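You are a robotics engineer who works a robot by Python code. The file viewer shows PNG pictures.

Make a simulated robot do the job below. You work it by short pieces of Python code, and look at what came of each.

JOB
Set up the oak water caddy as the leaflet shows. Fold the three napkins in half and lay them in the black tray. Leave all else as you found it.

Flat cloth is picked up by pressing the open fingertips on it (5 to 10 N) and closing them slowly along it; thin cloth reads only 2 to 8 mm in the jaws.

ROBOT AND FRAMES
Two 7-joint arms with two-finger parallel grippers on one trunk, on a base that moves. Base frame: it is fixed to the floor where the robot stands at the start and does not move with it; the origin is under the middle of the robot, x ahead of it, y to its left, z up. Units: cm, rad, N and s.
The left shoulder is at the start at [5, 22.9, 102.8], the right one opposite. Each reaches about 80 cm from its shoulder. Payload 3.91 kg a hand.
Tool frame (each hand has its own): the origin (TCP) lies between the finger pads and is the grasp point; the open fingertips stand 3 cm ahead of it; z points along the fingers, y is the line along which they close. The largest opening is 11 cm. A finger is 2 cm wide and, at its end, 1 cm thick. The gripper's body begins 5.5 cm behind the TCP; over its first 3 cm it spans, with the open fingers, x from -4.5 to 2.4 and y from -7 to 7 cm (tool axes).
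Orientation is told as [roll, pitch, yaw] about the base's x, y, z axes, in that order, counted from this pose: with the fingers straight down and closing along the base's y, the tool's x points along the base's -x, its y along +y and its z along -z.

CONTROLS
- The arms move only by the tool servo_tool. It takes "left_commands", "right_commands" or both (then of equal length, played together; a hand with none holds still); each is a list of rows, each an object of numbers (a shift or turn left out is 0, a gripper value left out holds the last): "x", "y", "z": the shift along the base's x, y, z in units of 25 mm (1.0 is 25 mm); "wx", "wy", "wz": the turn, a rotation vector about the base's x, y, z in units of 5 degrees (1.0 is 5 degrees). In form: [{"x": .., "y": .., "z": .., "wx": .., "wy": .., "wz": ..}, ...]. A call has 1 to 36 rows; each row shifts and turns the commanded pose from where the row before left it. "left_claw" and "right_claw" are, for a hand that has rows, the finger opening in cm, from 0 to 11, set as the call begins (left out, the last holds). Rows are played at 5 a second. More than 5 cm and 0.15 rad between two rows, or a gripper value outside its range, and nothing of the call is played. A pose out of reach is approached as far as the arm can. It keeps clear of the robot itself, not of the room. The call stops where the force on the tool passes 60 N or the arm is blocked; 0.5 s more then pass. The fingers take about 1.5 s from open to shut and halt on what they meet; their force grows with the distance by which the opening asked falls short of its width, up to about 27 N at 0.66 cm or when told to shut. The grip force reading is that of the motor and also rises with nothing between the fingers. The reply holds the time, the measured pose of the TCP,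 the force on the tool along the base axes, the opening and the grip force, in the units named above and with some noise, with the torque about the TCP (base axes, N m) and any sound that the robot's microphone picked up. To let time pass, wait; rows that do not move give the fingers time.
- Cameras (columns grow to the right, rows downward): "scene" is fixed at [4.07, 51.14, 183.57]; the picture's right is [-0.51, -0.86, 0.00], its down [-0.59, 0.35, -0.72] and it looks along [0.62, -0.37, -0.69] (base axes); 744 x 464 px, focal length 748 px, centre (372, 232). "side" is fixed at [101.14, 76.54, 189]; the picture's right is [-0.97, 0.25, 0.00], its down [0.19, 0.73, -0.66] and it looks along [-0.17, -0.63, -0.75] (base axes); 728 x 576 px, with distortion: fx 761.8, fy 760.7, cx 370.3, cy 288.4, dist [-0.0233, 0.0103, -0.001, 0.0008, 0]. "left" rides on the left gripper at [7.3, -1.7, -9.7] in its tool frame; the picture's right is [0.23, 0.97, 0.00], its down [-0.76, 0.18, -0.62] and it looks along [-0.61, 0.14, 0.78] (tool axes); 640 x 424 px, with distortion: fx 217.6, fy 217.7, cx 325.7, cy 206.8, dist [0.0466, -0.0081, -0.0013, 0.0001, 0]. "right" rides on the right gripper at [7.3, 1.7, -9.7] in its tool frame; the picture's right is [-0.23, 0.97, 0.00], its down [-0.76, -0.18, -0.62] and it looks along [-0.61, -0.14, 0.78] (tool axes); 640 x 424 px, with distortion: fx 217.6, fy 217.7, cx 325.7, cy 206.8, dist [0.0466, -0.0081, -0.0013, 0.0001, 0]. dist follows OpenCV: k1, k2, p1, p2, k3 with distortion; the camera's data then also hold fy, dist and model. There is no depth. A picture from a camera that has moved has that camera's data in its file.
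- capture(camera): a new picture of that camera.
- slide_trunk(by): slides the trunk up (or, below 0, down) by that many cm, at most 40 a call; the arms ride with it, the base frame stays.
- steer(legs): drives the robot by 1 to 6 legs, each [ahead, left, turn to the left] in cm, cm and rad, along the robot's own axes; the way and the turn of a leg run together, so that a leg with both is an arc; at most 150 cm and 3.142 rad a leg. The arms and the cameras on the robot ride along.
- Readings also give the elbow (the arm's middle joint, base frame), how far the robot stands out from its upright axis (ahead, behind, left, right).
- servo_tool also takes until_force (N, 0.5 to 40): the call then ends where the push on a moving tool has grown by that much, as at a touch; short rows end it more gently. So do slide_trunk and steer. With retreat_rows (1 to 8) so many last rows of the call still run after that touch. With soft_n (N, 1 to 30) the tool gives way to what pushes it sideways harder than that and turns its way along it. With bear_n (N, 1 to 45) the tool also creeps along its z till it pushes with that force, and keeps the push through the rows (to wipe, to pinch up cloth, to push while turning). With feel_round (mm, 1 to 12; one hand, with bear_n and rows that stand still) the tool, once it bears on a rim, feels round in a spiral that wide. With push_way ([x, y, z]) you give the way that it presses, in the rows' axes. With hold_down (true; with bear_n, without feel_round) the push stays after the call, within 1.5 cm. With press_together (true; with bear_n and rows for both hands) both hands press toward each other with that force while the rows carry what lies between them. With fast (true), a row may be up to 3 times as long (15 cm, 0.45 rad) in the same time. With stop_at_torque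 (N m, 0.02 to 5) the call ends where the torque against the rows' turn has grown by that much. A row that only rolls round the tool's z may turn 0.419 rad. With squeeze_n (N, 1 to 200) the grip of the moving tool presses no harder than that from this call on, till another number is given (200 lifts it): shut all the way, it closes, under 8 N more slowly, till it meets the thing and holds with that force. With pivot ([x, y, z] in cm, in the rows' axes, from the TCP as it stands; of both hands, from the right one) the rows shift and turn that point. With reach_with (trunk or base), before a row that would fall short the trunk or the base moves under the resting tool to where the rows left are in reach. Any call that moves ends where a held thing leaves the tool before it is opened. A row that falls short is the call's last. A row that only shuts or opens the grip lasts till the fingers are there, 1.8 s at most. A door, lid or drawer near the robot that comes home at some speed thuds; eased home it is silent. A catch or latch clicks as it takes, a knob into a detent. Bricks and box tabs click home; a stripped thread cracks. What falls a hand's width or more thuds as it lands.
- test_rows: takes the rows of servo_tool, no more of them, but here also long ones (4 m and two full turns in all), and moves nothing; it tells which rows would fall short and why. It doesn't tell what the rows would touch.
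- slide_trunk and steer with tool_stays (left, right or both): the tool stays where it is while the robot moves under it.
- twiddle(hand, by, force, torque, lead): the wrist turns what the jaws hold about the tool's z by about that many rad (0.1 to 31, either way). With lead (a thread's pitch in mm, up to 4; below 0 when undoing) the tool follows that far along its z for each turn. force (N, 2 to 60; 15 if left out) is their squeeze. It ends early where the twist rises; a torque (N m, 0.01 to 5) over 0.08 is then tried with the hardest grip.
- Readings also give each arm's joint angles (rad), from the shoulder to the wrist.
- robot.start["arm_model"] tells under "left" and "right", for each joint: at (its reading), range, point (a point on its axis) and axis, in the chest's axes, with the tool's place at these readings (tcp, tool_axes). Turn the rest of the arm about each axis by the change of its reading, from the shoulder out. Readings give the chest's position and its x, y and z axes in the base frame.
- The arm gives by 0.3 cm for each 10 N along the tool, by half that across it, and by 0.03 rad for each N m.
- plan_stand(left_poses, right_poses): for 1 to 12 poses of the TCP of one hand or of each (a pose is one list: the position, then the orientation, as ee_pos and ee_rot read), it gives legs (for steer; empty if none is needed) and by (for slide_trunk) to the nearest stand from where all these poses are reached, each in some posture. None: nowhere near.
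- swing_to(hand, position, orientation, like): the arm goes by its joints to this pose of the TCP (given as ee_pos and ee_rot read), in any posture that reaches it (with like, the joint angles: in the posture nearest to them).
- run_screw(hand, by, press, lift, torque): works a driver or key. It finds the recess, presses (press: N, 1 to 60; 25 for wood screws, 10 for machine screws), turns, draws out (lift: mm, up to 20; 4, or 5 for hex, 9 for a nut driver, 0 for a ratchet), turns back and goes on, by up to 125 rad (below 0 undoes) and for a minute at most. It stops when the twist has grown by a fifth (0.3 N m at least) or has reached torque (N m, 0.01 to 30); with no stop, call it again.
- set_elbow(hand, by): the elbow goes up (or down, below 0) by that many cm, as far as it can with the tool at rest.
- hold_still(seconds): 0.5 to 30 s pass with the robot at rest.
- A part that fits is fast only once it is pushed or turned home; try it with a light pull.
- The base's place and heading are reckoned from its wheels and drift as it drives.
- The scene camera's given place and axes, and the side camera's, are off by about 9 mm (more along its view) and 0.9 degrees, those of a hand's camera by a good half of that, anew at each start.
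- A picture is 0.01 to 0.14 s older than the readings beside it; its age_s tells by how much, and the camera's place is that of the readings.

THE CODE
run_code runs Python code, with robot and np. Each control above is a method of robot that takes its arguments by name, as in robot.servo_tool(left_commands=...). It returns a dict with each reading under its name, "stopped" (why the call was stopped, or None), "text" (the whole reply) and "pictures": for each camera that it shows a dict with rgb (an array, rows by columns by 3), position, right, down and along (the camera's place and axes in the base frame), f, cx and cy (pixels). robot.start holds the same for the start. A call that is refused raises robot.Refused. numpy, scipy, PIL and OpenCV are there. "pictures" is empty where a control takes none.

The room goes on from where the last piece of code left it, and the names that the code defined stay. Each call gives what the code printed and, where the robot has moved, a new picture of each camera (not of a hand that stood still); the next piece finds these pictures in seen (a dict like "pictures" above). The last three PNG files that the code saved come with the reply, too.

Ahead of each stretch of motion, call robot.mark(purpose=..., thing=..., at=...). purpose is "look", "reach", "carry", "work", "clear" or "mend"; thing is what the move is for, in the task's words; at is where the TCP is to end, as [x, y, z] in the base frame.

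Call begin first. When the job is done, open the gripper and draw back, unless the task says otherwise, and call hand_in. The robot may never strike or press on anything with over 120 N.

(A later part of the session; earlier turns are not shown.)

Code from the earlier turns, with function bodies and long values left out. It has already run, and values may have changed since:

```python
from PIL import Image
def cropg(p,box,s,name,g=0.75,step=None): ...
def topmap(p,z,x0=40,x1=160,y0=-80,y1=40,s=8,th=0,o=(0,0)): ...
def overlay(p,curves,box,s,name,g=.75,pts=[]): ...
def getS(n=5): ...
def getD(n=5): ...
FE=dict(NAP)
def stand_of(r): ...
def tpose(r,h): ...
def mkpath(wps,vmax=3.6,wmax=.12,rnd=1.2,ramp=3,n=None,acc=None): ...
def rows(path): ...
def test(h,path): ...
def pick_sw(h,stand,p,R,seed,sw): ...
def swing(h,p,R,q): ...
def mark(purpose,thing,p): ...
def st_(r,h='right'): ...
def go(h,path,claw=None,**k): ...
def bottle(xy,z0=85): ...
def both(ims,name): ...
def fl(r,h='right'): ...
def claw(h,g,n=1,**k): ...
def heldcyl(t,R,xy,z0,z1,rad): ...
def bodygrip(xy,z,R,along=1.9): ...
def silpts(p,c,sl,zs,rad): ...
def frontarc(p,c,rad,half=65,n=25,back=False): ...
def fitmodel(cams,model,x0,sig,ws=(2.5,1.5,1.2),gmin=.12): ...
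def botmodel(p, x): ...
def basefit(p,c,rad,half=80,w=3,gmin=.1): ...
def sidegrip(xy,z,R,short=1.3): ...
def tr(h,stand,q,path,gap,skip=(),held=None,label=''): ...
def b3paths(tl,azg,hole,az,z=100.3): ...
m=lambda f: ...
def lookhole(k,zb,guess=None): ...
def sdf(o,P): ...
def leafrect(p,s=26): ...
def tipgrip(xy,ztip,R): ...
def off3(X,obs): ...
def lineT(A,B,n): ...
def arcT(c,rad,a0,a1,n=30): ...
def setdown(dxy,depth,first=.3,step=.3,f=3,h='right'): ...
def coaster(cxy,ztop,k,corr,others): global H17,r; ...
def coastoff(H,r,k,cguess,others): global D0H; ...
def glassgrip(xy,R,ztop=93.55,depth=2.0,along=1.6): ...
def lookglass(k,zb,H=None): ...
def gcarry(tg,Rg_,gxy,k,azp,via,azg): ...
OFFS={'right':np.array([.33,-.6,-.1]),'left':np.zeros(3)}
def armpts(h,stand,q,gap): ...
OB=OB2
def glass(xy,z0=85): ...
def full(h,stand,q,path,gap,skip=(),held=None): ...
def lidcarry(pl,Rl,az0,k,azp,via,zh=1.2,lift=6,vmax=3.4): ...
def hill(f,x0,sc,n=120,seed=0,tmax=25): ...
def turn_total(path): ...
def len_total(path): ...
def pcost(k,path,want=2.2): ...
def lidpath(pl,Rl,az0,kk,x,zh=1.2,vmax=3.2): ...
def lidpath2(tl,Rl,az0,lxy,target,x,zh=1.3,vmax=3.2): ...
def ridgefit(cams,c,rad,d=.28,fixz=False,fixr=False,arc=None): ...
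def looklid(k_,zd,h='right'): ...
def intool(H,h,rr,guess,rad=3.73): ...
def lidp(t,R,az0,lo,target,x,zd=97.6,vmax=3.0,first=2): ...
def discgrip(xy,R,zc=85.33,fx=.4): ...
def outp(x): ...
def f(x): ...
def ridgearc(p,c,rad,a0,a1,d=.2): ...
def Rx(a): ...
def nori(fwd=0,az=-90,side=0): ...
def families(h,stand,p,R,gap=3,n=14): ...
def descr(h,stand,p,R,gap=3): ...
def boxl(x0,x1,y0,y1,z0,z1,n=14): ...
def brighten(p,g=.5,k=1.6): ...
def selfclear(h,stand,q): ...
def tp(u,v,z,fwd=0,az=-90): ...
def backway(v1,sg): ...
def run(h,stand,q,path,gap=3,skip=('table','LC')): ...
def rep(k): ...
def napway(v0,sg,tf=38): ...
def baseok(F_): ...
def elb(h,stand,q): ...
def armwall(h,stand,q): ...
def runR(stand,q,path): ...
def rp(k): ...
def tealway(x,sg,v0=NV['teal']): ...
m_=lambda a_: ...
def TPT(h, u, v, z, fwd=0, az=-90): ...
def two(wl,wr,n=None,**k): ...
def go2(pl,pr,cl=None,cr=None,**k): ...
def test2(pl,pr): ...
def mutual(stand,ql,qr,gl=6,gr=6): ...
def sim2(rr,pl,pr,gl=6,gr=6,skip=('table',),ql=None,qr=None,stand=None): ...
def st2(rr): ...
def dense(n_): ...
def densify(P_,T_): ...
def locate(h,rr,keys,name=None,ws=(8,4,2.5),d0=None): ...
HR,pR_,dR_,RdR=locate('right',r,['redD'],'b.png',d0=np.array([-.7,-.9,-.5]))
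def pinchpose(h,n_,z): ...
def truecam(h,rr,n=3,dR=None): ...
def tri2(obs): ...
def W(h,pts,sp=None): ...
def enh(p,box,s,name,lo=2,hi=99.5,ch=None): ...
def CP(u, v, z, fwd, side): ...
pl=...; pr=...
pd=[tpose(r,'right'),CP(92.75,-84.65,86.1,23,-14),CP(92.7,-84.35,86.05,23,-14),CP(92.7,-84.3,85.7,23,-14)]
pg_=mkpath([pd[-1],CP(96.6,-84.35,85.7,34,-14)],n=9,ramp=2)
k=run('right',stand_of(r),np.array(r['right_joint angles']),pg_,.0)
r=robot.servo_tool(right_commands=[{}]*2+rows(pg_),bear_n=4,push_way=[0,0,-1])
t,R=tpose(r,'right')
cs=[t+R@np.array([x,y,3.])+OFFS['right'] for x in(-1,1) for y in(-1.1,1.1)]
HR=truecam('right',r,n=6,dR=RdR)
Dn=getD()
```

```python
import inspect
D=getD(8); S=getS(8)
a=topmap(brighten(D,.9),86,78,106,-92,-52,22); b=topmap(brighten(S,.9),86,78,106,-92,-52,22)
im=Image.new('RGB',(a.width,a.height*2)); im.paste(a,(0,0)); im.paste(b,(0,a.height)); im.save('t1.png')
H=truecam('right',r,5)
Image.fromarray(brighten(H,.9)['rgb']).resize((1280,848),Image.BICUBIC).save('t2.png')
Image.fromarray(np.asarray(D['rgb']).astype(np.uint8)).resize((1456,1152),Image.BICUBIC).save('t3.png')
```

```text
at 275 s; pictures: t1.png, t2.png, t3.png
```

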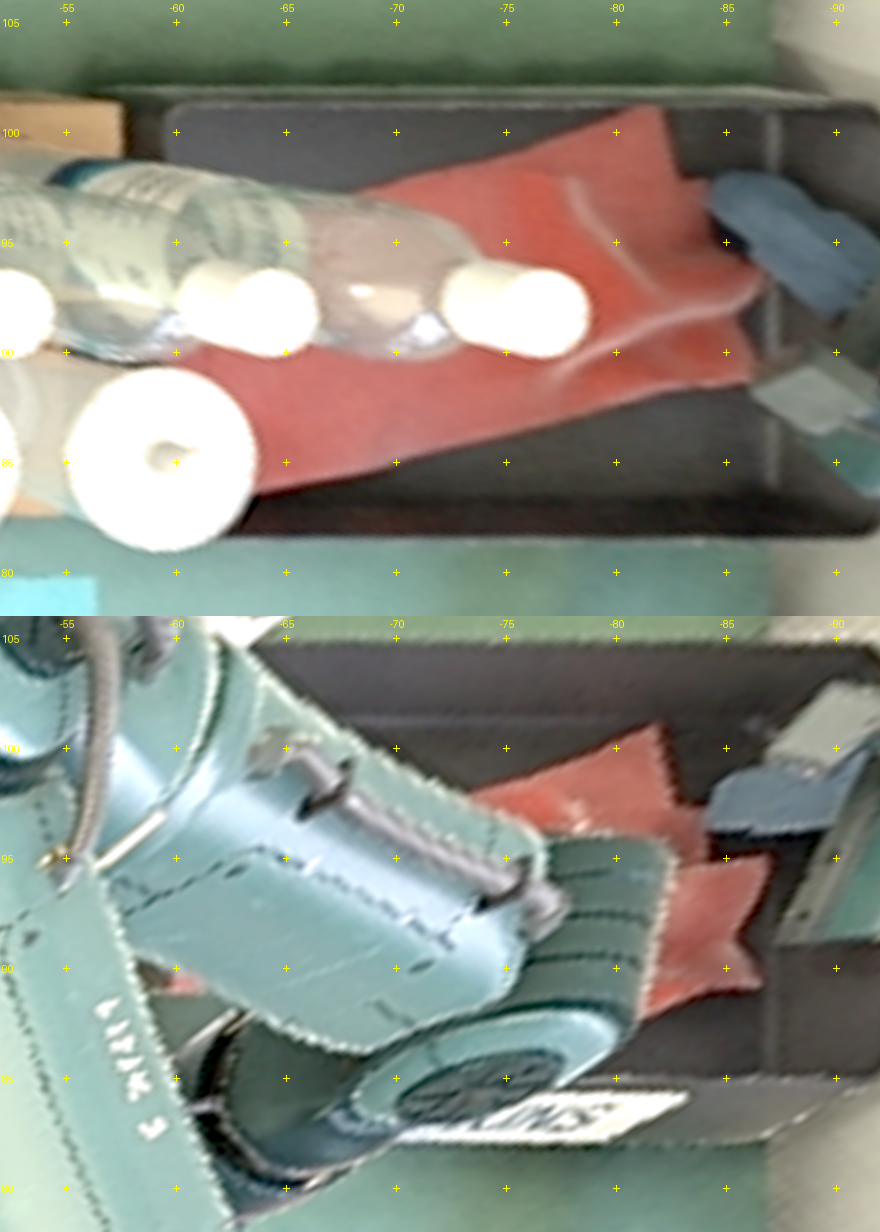

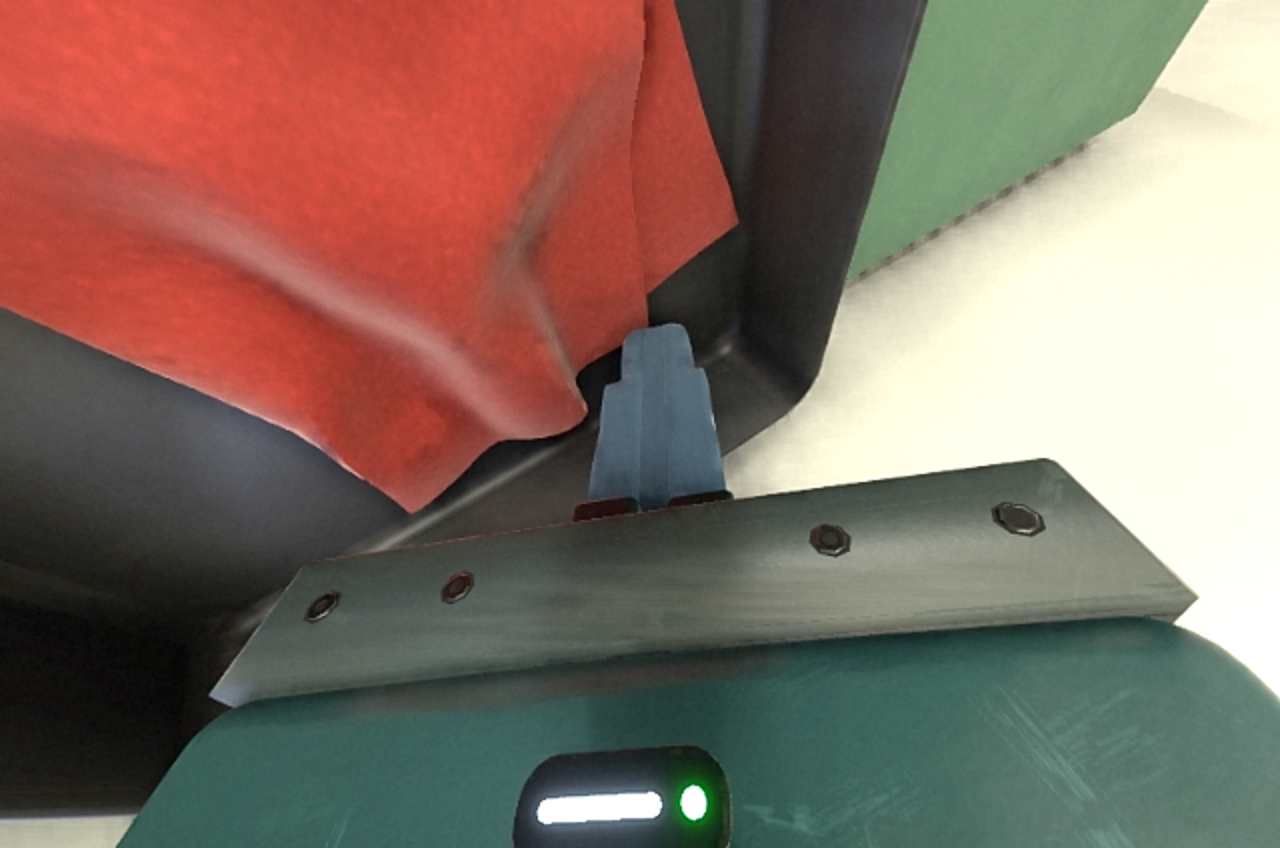

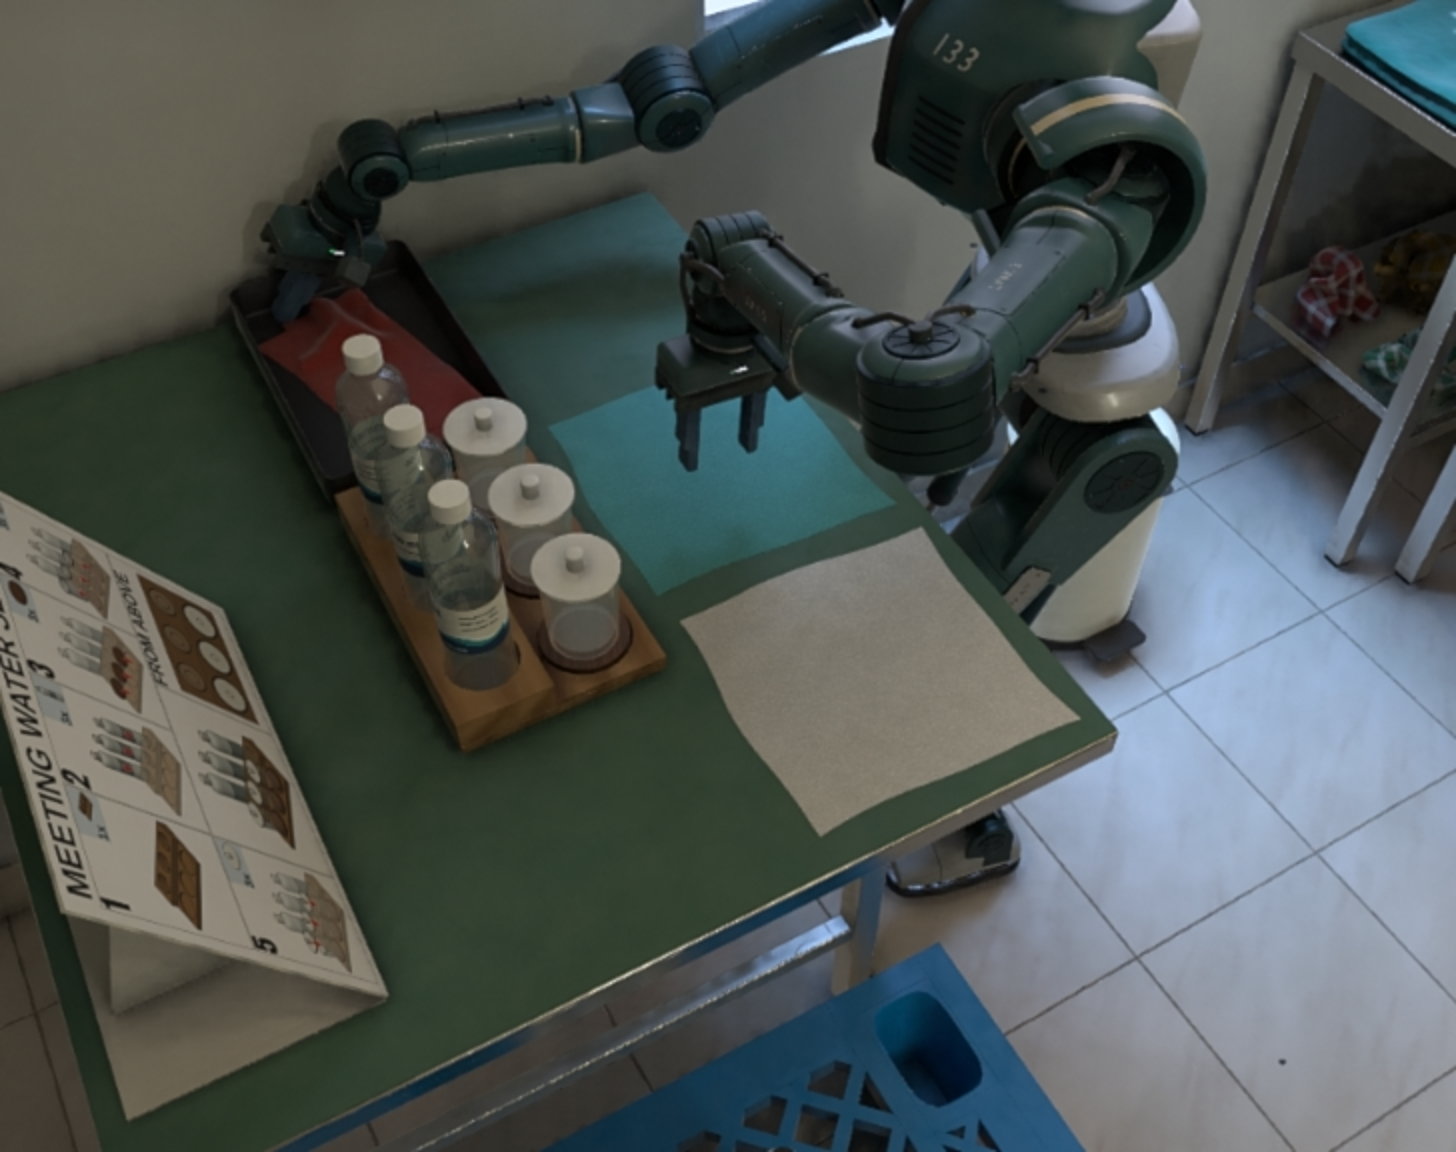

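```python
print({k:(v if not callable(v) else 'fn') for k,v in OB.items()} if isinstance(OB,dict) else OB)
st2(r)
```

```text
{'B1': ('bot', np.float64(97.22817275210356), np.float64(-39.639569623258446), 86), 'B2': ('bot', np.float64(97.22676665761547), np.float64(-49.16357341123907), 86), 'B3': ('bot', np.float64(97.2310128195341), np.float64(-30.132704678779092), 86), 'GL': ('cyl', np.float64(87.95438868097318), np.float64(-30.033091653714667), 3.4, 87, 95.6), 'GM': ('cyl', np.float64(88.08667040215977), np.float64(-49.07831015154656), 3.4, 87, 95.6), 'GR': ('cyl', np.float64(87.92010968489548), np.float64(-39.500728198911425), 3.4, 87, 95.6), 'LA': ('cyl', 200, 200, 1, 0, 1), 'LB': ('cyl', 200, 200, 1, 0, 1), 'LC': ('cyl', 200, 200, 1, 0, 1), 'table': ('box', 52.8, 135.5, -88.4, -0.7, 80, 85), 'wall': ('box', -100, 200, -120, -90.5, 0, 250), 'back': ('box', 140, 200, -120, 100, 0, 250), 'cadH': ('box', 92.9, 101.7, -54.5, -24.8, 85, 88.95), 'cadL': ('box', 82.8, 93, -54.5, -24.8, 85, 87.0), 'leaf': ('leaf',), 'lidM': ('cyl', np.float64(87.92010968489548), np.float64(-39.500728198911425), 3.76, 95.55, 96.0), 'knobM': ('cyl', np.float64(87.92010968489548), np.float64(-39.500728198911425), 0.8, 96, 97.7), 'lidR': ('cyl', np.float64(88.08667040215977), np.float64(-49.07831015154656), 3.76, 95.55, 96.0), 'knobR': ('cyl', np.float64(88.08667040215977), np.float64(-49.07831015154656), 0.8, 96, 97.7), 'trayN': ('box', 82.6, 83.0, -88, -56, 85, 89.2), 'trayF': ('box', 101.6, 102, -88, -56, 85, 89.2), 'trayL': ('box', 82.6, 102, -56.4, -56, 85, 89.2), 'trayR': ('box', 82.6, 102, -88, -87.6, 85, 89.2), 'lidL': ('cyl', np.float64(87.95438868097318), np.float64(-30.033091653714667), 3.76, 95.55, 96.0), 'knobL': ('cyl', np.float64(87.95438868097318), np.float64(-30.033091653714667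), 0.8, 96, 97.7)}
left stop: None | t 275.1 | T [ 69.46 -38.58  95.18] z [0.059, -0.002, -0.998] gap 5.0 grip 0.1 F [0.27 0.24 1.  ] M [-0.05  0.04 -0.01] 
   q [ 1.8   0.88 -1.99  2.28  1.46 -1.3   0.13] sw -76 elbow [ 69.77  -9.77 122.5 ] stand [ 31.34 -45.36 -17.57 118.49]
   ["right joints allow a turn about the tool's z of: [1.745, -4.712]"]
right stop: None | t 275.1 | T [ 96.55 -83.71  89.33] z [0.562, -0.202, -0.803] gap 0.0 grip 21.3 F [-1.19  0.2   4.  ] M [-0.01 -0.06  0.  ] 
   q [ 1.04 -0.04 -0.26  0.6   0.06 -1.01  1.41] sw 167 elbow [ 56.18 -75.56 104.6 ] stand [ 31.34 -45.36 -17.57 118.49]
   ["right joints allow a turn about the tool's z of: [1.745, -4.712]"]
   right elbow-wall 7.3 self 5.2
at 275 s; pictures: none, as the robot has not moved
```

```python
s_=stand_of(r); q=np.array(r['right_joint angles'])
pA=mkpath([tpose(r,'right'),CP(96.0,-83.6,88.6,34,-12),CP(94.0,-82.2,89.4,32,-8),CP(89.9,-80.5,89.0,26,-3),CP(89.3,-80.4,86.5,25,-2)],vmax=2.2,rnd=.8)
k=run('right',s_,q,pA,0,('table',)); print(len(pA)-1,rep(k),k['Q'][-1])
pB=mkpath([pA[-1],CP(92.5,-80.4,86.3,30,-2),CP(96.3,-80.6,86.3,37,-2)],vmax=.8,rnd=.5)
k2=run('right',s_,k['Q'][-1],pB,0,('table',)); print(len(pB)-1,rep(k2),k2['Q'][-1])
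test('right',pA+pB[1:])
```

```text
9 mg 0.37 sp 0.12 cl (1.5, 'trayR', 'finger', 0) self 5.1 wall 2.5 tab 8.3 sw [167, 168, 171, 172] [ 0.86 -0.01 -0.18  1.05  0.17 -1.46  1.43]
11 mg 0.36 sp 0.05 cl (1.7, 'trayN', 'body', 5) self 5.0 wall 4.2 tab 8.3 sw [172, 172, 172, 173] [ 0.97 -0.04 -0.16  0.75  0.19 -1.07  1.38]
test: every row is in reach
at 275 s; pictures: scene, side
```

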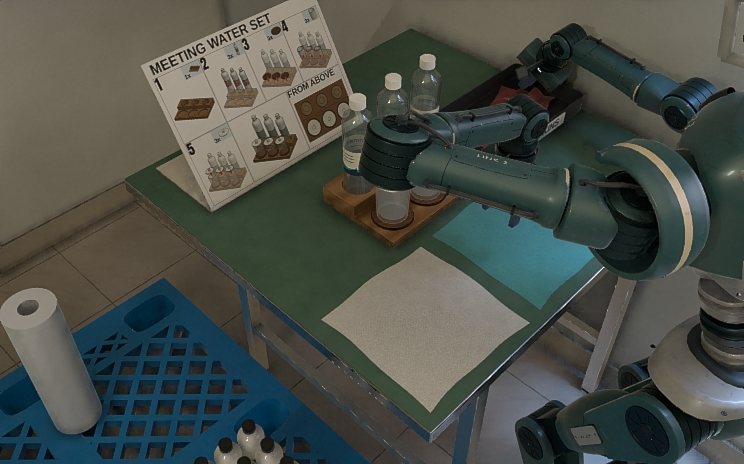

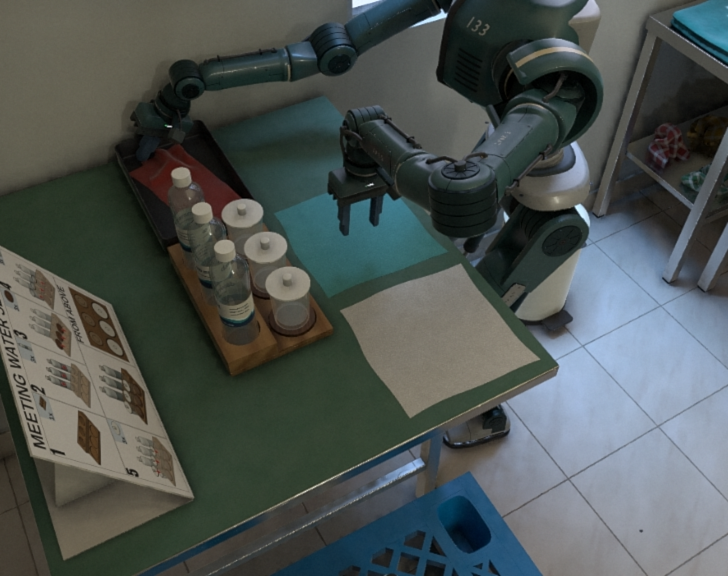

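```python
mark('mend','red napkin',pA[-1][0]); r=go('right',pA); st_(r,'right')
def looktray(r,h='right'):
    D=getD(6); S=getS(6)
    a=topmap(brighten(D,.9),86,78,106,-92,-52,20); b=topmap(brighten(S,.9),86,78,106,-92,-52,20)
    im=Image.new('RGB',(a.width,a.height*2)); im.paste(a,(0,0)); im.paste(b,(0,a.height)); im.save('t1.png')
    H=truecam(h,r,4); Image.fromarray(brighten(H,.9)['rgb']).resize((1280,848),Image.BICUBIC).save('t2.png'); return D,S,H
D,S,H=looktray(r)
```

```text
right stop: None | t 277.2 | T [ 89.68 -80.6   89.86] z [0.418, -0.03, -0.908] gap 0.0 grip 20.8 F [-0.32 -0.02 -0.2 ] M [-0.   -0.05  0.  ] 
   q [ 0.85 -0.01 -0.17  1.04  0.16 -1.46  1.42] sw 172 elbow [ 52.98 -75.56  99.7 ] stand [ 31.38 -45.39 -17.57 118.49]
   ["right joints allow a turn about the tool's z of: [1.92, -4.887]"]
at 277 s; pictures: scene, right, side, t1.png, t2.png
```

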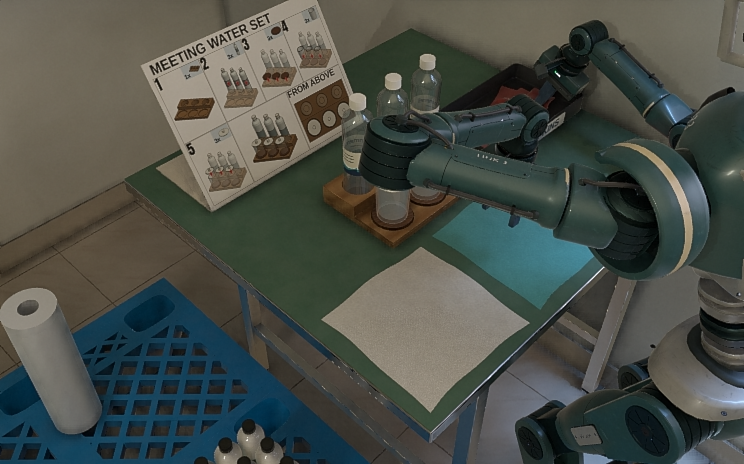

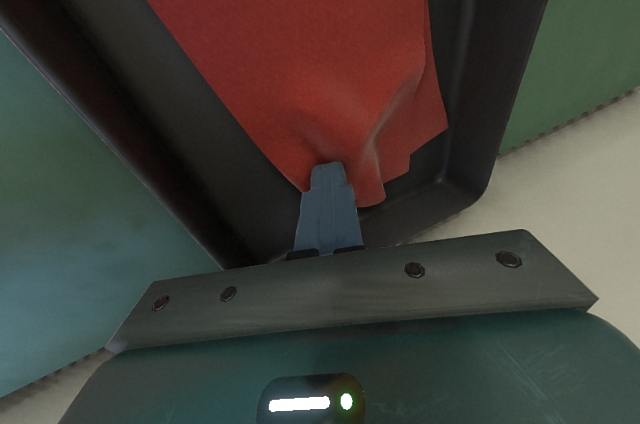

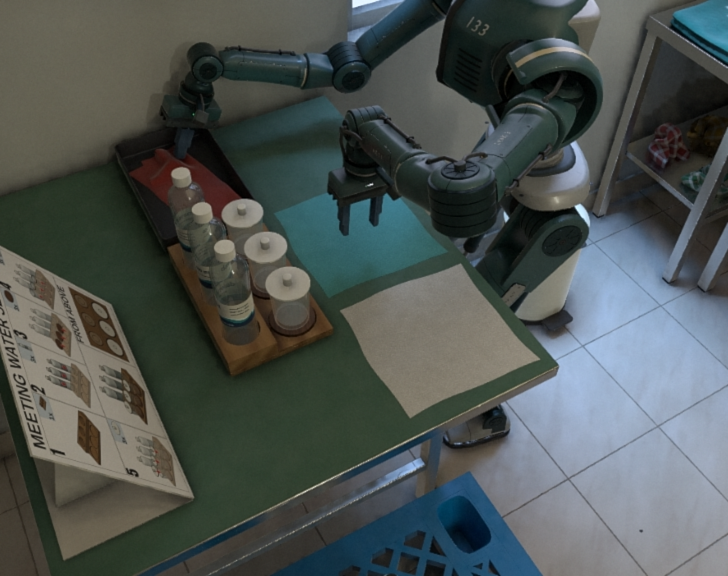

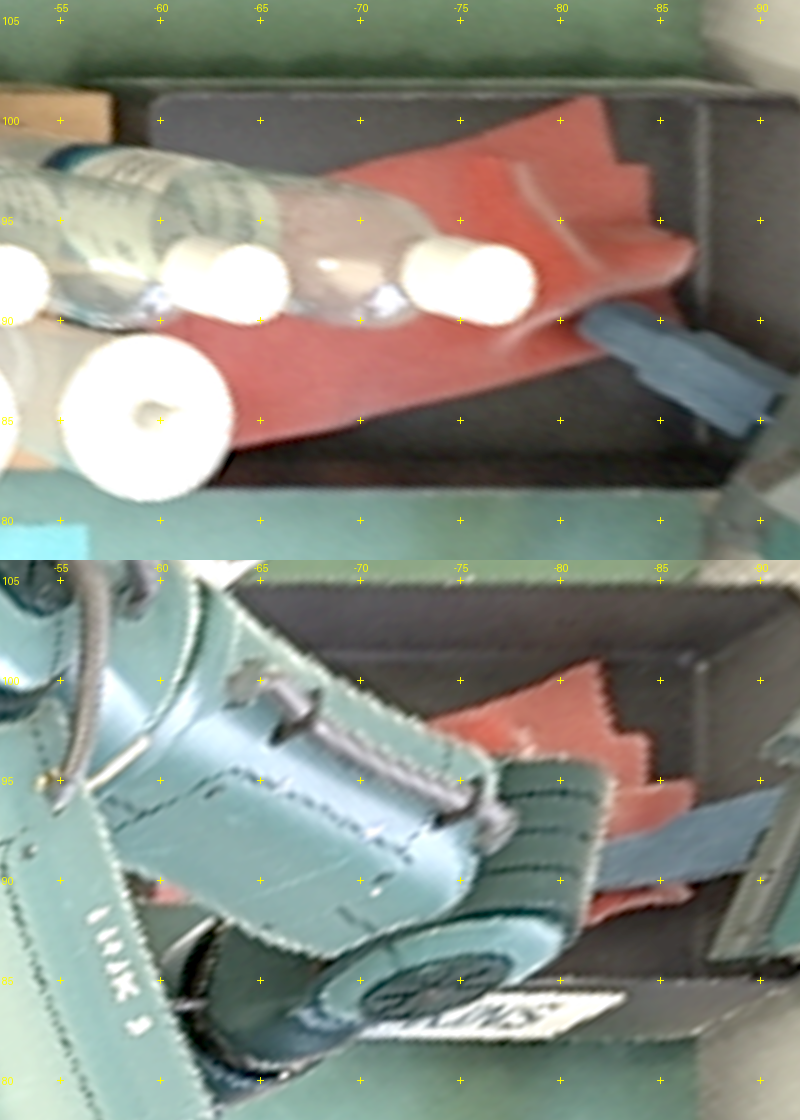

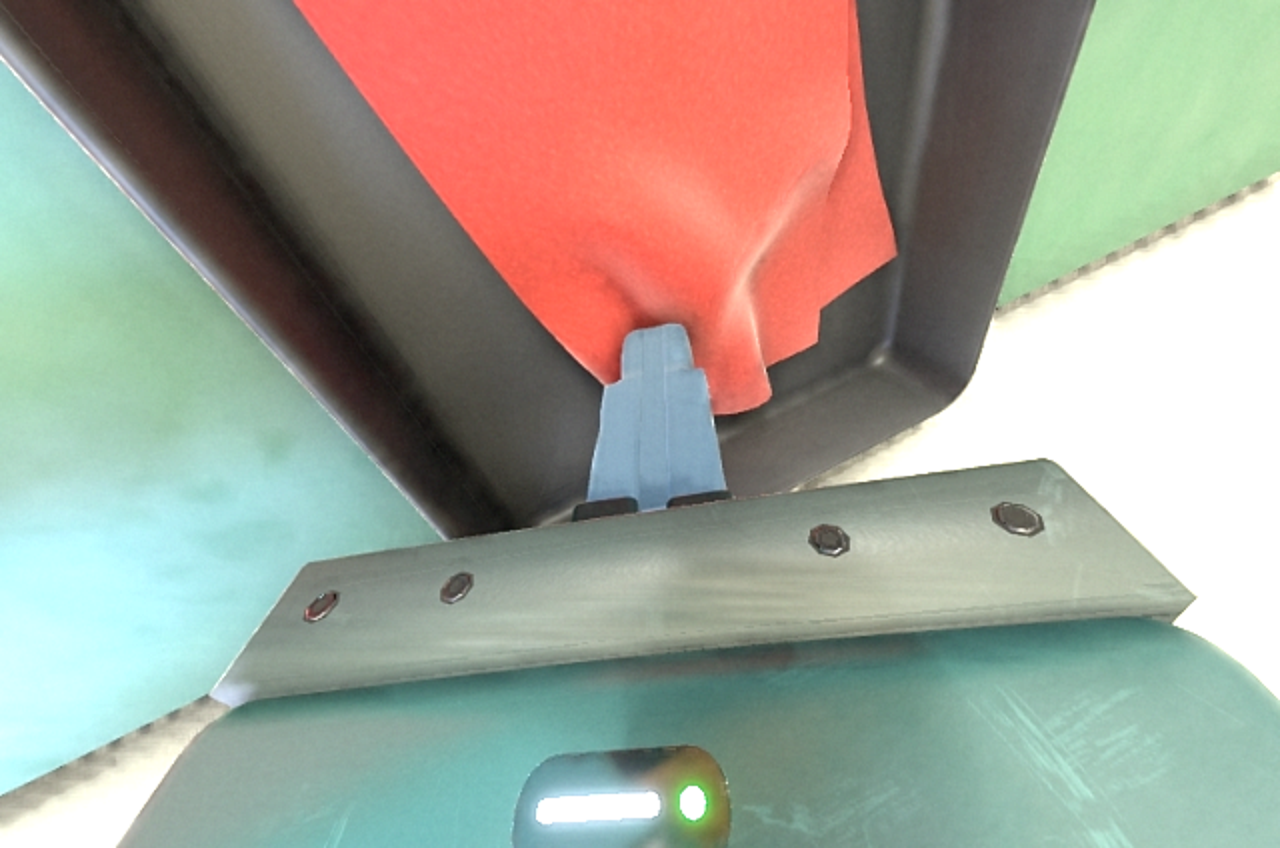

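```python
pB=mkpath([tpose(r,'right'),CP(92.0,-80.4,86.35,29,-2),CP(93.6,-80.4,86.35,32,-2)],vmax=.7,rnd=.5)
mark('mend','red napkin',pB[-1][0]); r=go('right',pB); st_(r,'right')
D,S,H=looktray(r)
```

```text
right stop: None | t 279.1 | T [ 93.65 -80.45  89.97] z [0.528, -0.03, -0.849] gap 0.0 grip 21.8 F [-0.29 -0.34 -0.3 ] M [ 0.04 -0.06  0.02] 
   q [ 0.92 -0.04 -0.16  0.88  0.16 -1.24  1.4 ] sw 173 elbow [ 54.34 -75.11 101.31] stand [ 31.39 -45.38 -17.57 118.49]
   ["right joints allow a turn about the tool's z of: [1.92, -4.887]"]
at 279 s; pictures: scene, right, side, t1.png, t2.png
```

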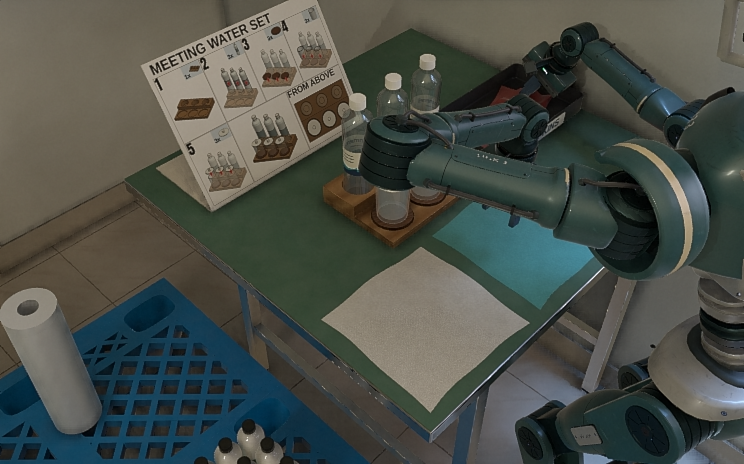

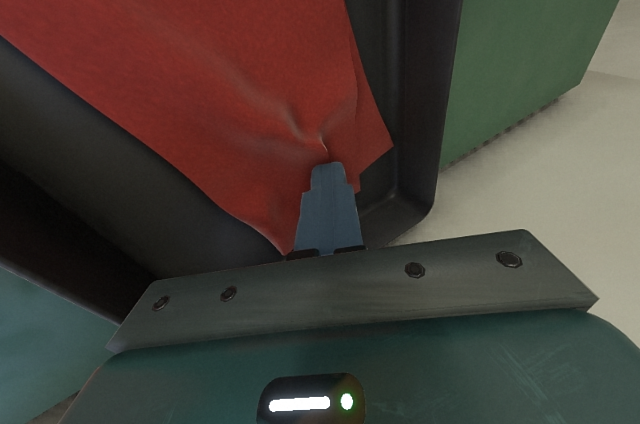

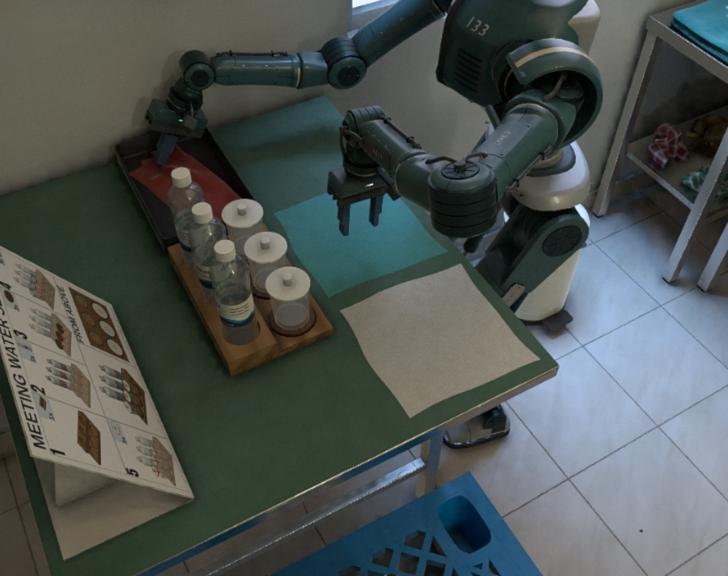

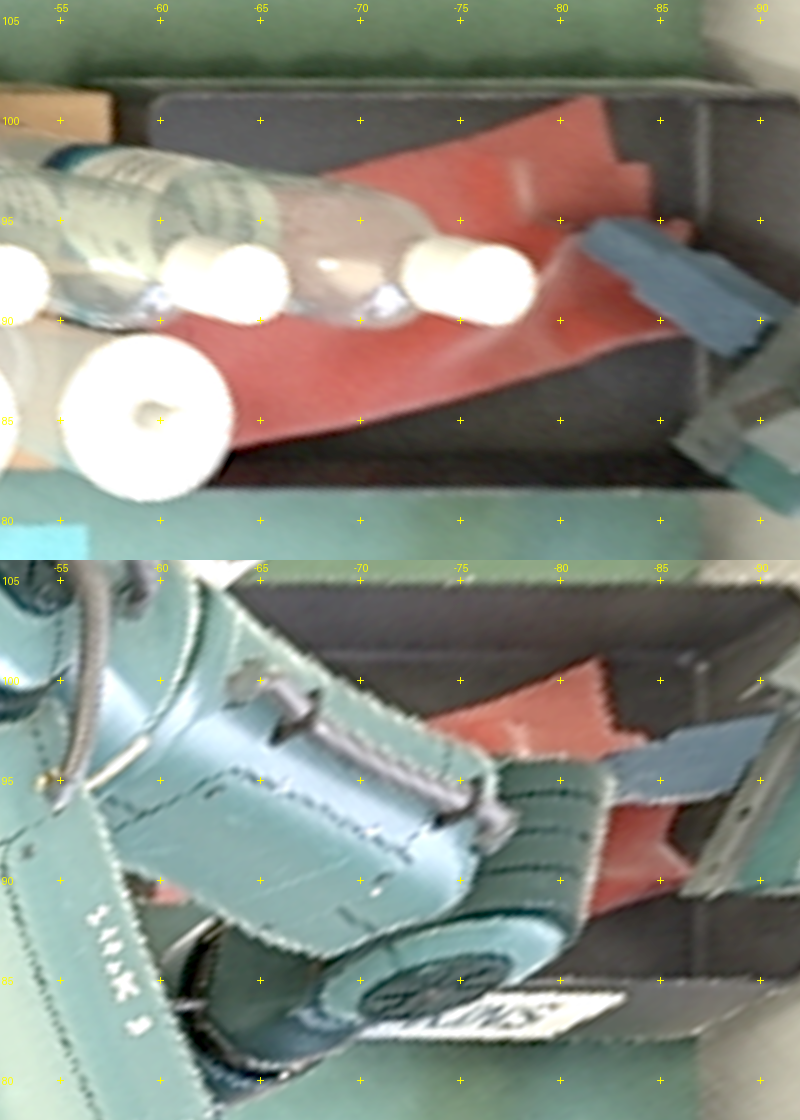

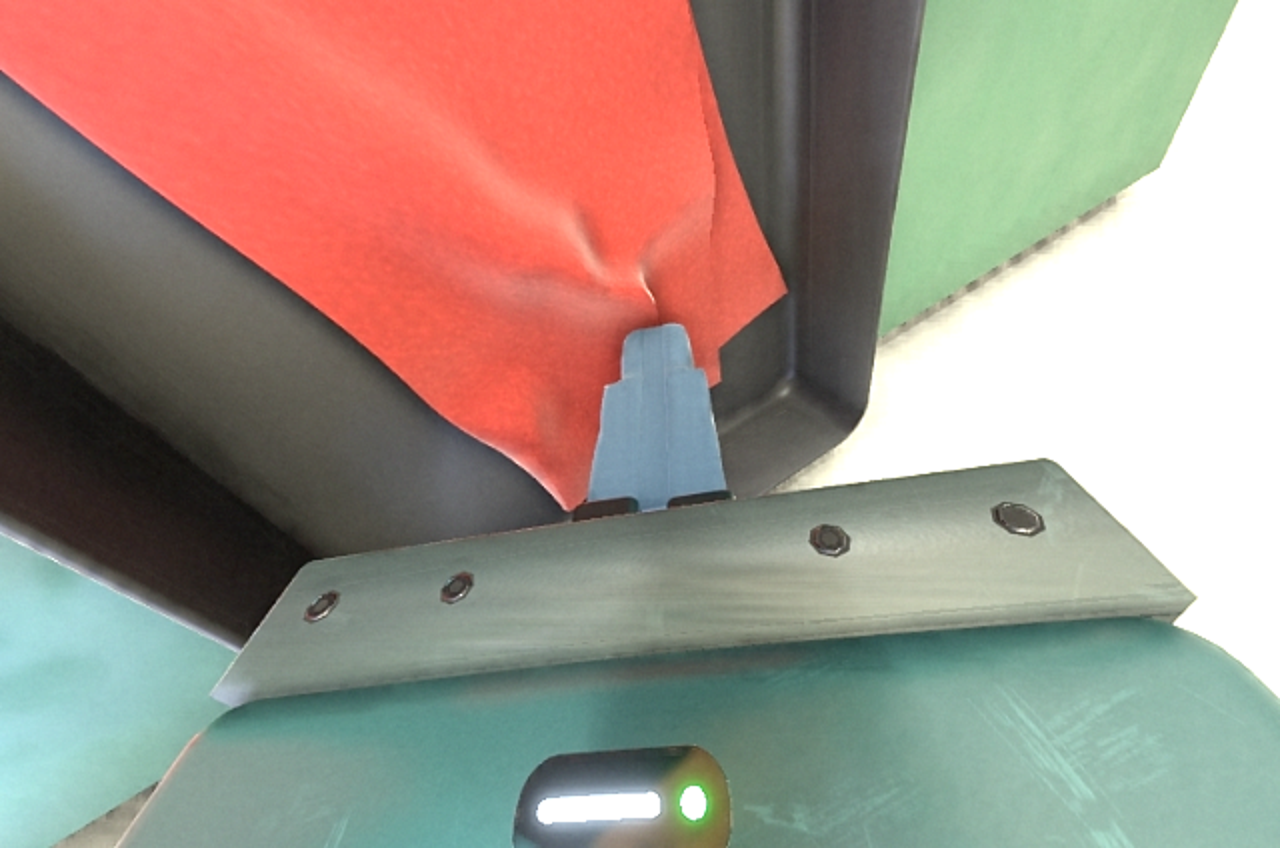

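```python
s_=stand_of(r); q=np.array(r['right_joint angles'])
p0=tpose(r,'right')
pA=mkpath([p0,(p0[0]+[-.6,-.3,2.2],p0[1]),TPT('right',93.9,-82.4,91.0,29)],vmax=2.0,rnd=.8)
k=run('right',s_,q,pA,4.5,('table',)); print(len(pA)-1,rep(k),k['Q'][-1])
mark('mend','red napkin',pA[-1][0]); r=go('right',pA,4.5); st_(r,'right')
D,S,H=looktray(r)
```

```text
5 mg 0.36 sp 0.05 cl (1.9, 'trayN', 'body', 0) self 4.9 wall 2.8 tab 9.9 sw [173, 173] [ 0.99 -0.02 -0.13  0.9   0.2  -1.39  1.39]
right stop: None | t 280.5 | T [ 93.09 -81.6   93.94] z [0.491, -0.0, -0.871] gap 4.45 grip 0.0 F [-0.39  0.1  -0.7 ] M [-0.   -0.09 -0.02] 
   q [ 0.99 -0.02 -0.13  0.91  0.19 -1.38  1.39] sw 174 elbow [ 55.12 -76.02 103.02] stand [ 31.38 -45.38 -17.57 118.49]
   ["right joints allow a turn about the tool's z of: [1.92, -4.712]"]
at 281 s; pictures: scene, right, side, t1.png, t2.png
```

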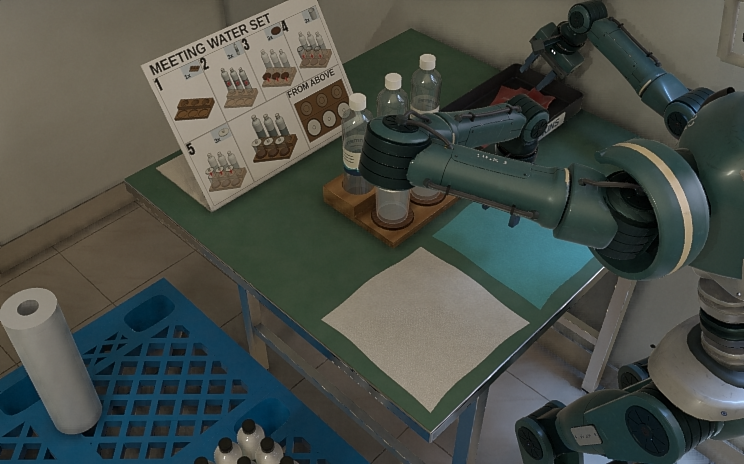

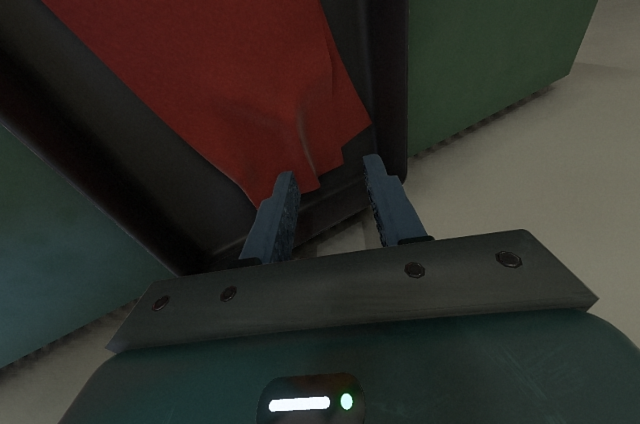

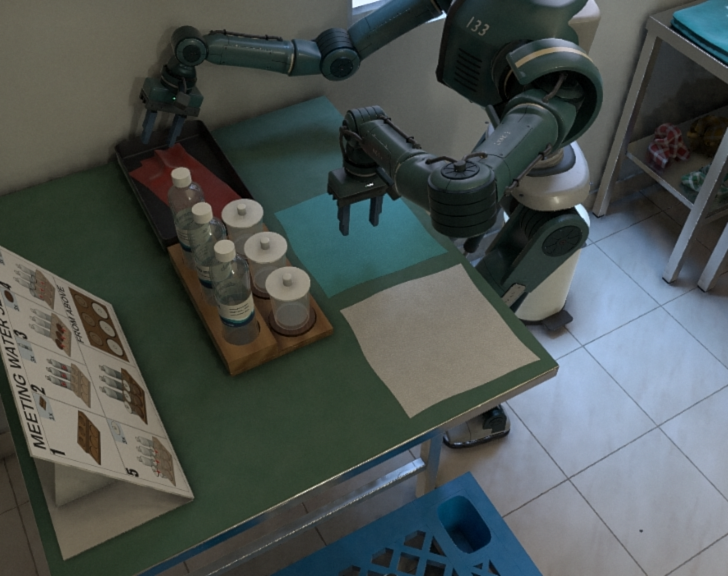

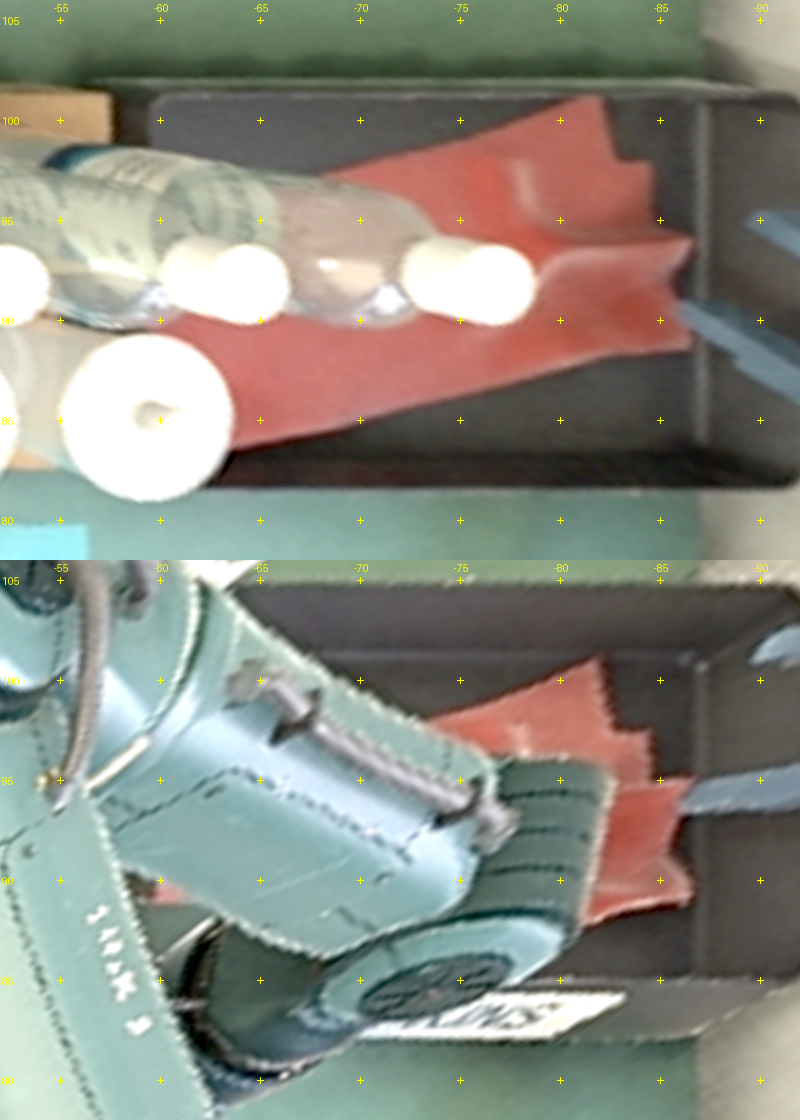

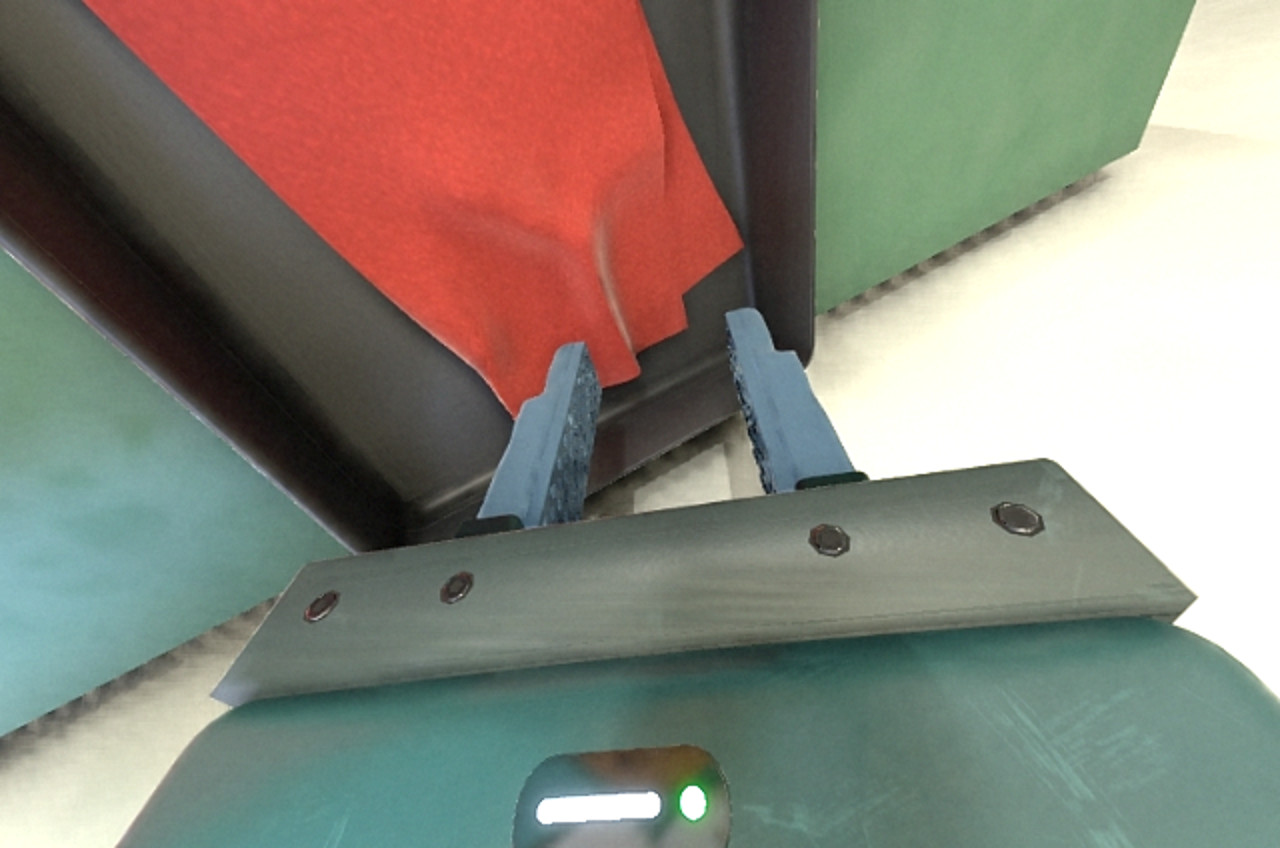

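```python
s_=stand_of(r); q=np.array(r['right_joint angles'])
def GP(u,v,zc,fwd,gap):  # u of the pinch centre, height zc of the rear finger's lowest edge
    return TPT('right',u,v,zc+(gap/2+1.0)*np.sin(np.radians(fwd)),fwd)
for f in(16,18,20,22,24):
    pA=mkpath([tpose(r,'right'),GP(94.2,-82.8,88.2,f+1,2.6),GP(94.2,-82.8,86.0,f,2.6)],vmax=1.5,rnd=.8)
    k=run('right',s_,q,pA,2.6,('table',)); print(f,len(pA)-1,rep(k),k and k['Q'][-1])
```

```text
16 7 FAIL None
18 6 mg 0.10 sp 0.26 cl (2.4, 'wall', 'wrist', 3) self 5.3 wall 2.4 tab 11.7 sw [174, 173, 89] [ 1.33 -0.07 -0.14  0.13  0.19 -1.16  1.34]
20 6 mg 0.35 sp 0.19 cl (2.4, 'wall', 'wrist', 3) self 5.3 wall 2.4 tab 11.7 sw [174, 173, 173] [ 1.2  -0.05 -0.14  0.4   0.18 -1.26  1.36]
22 6 mg 0.36 sp 0.14 cl (2.4, 'wall', 'wrist', 3) self 5.3 wall 2.4 tab 11.7 sw [174, 173, 173] [ 1.13 -0.04 -0.14  0.53  0.19 -1.28  1.37]
24 6 mg 0.37 sp 0.10 cl (2.4, 'wall', 'wrist', 3) self 5.3 wall 2.4 tab 11.7 sw [174, 173, 173] [ 1.08 -0.04 -0.14  0.62  0.19 -1.29  1.37]
at 281 s; pictures: none, as the robot has not moved
```

```python
pA=mkpath([tpose(r,'right'),GP(94.2,-82.9,88.0,23,2.8),GP(94.2,-82.9,86.05,22,2.8)],vmax=1.2,rnd=.8)
mark('mend','red napkin',pA[-1][0]); r=go('right',pA,2.8); st_(r,'right')
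H=truecam('right',r,5); im=Image.fromarray(brighten(H,1.0,1.3)['rgb']).crop((220,80,440,250)).resize((1100,850),Image.BICUBIC); im.save('t2.png')
D=getD(6); topmap(brighten(D,.9),86,84,104,-92,-70,36).save('t1.png')
```

```text
right stop: None | t 282.2 | T [ 93.79 -82.13  90.07] z [0.372, -0.0, -0.928] gap 2.79 grip 0.1 F [-0.08 -0.29 -0.3 ] M [ 0.04 -0.03  0.01] 
   q [ 1.14 -0.04 -0.14  0.51  0.18 -1.28  1.36] sw 173 elbow [ 57.31 -75.95 107.3 ] stand [ 31.37 -45.39 -17.57 118.49]
   ["right joints allow a turn about the tool's z of: [1.745, -4.538]"]
at 282 s; pictures: scene, right, side, t2.png, t1.png
```

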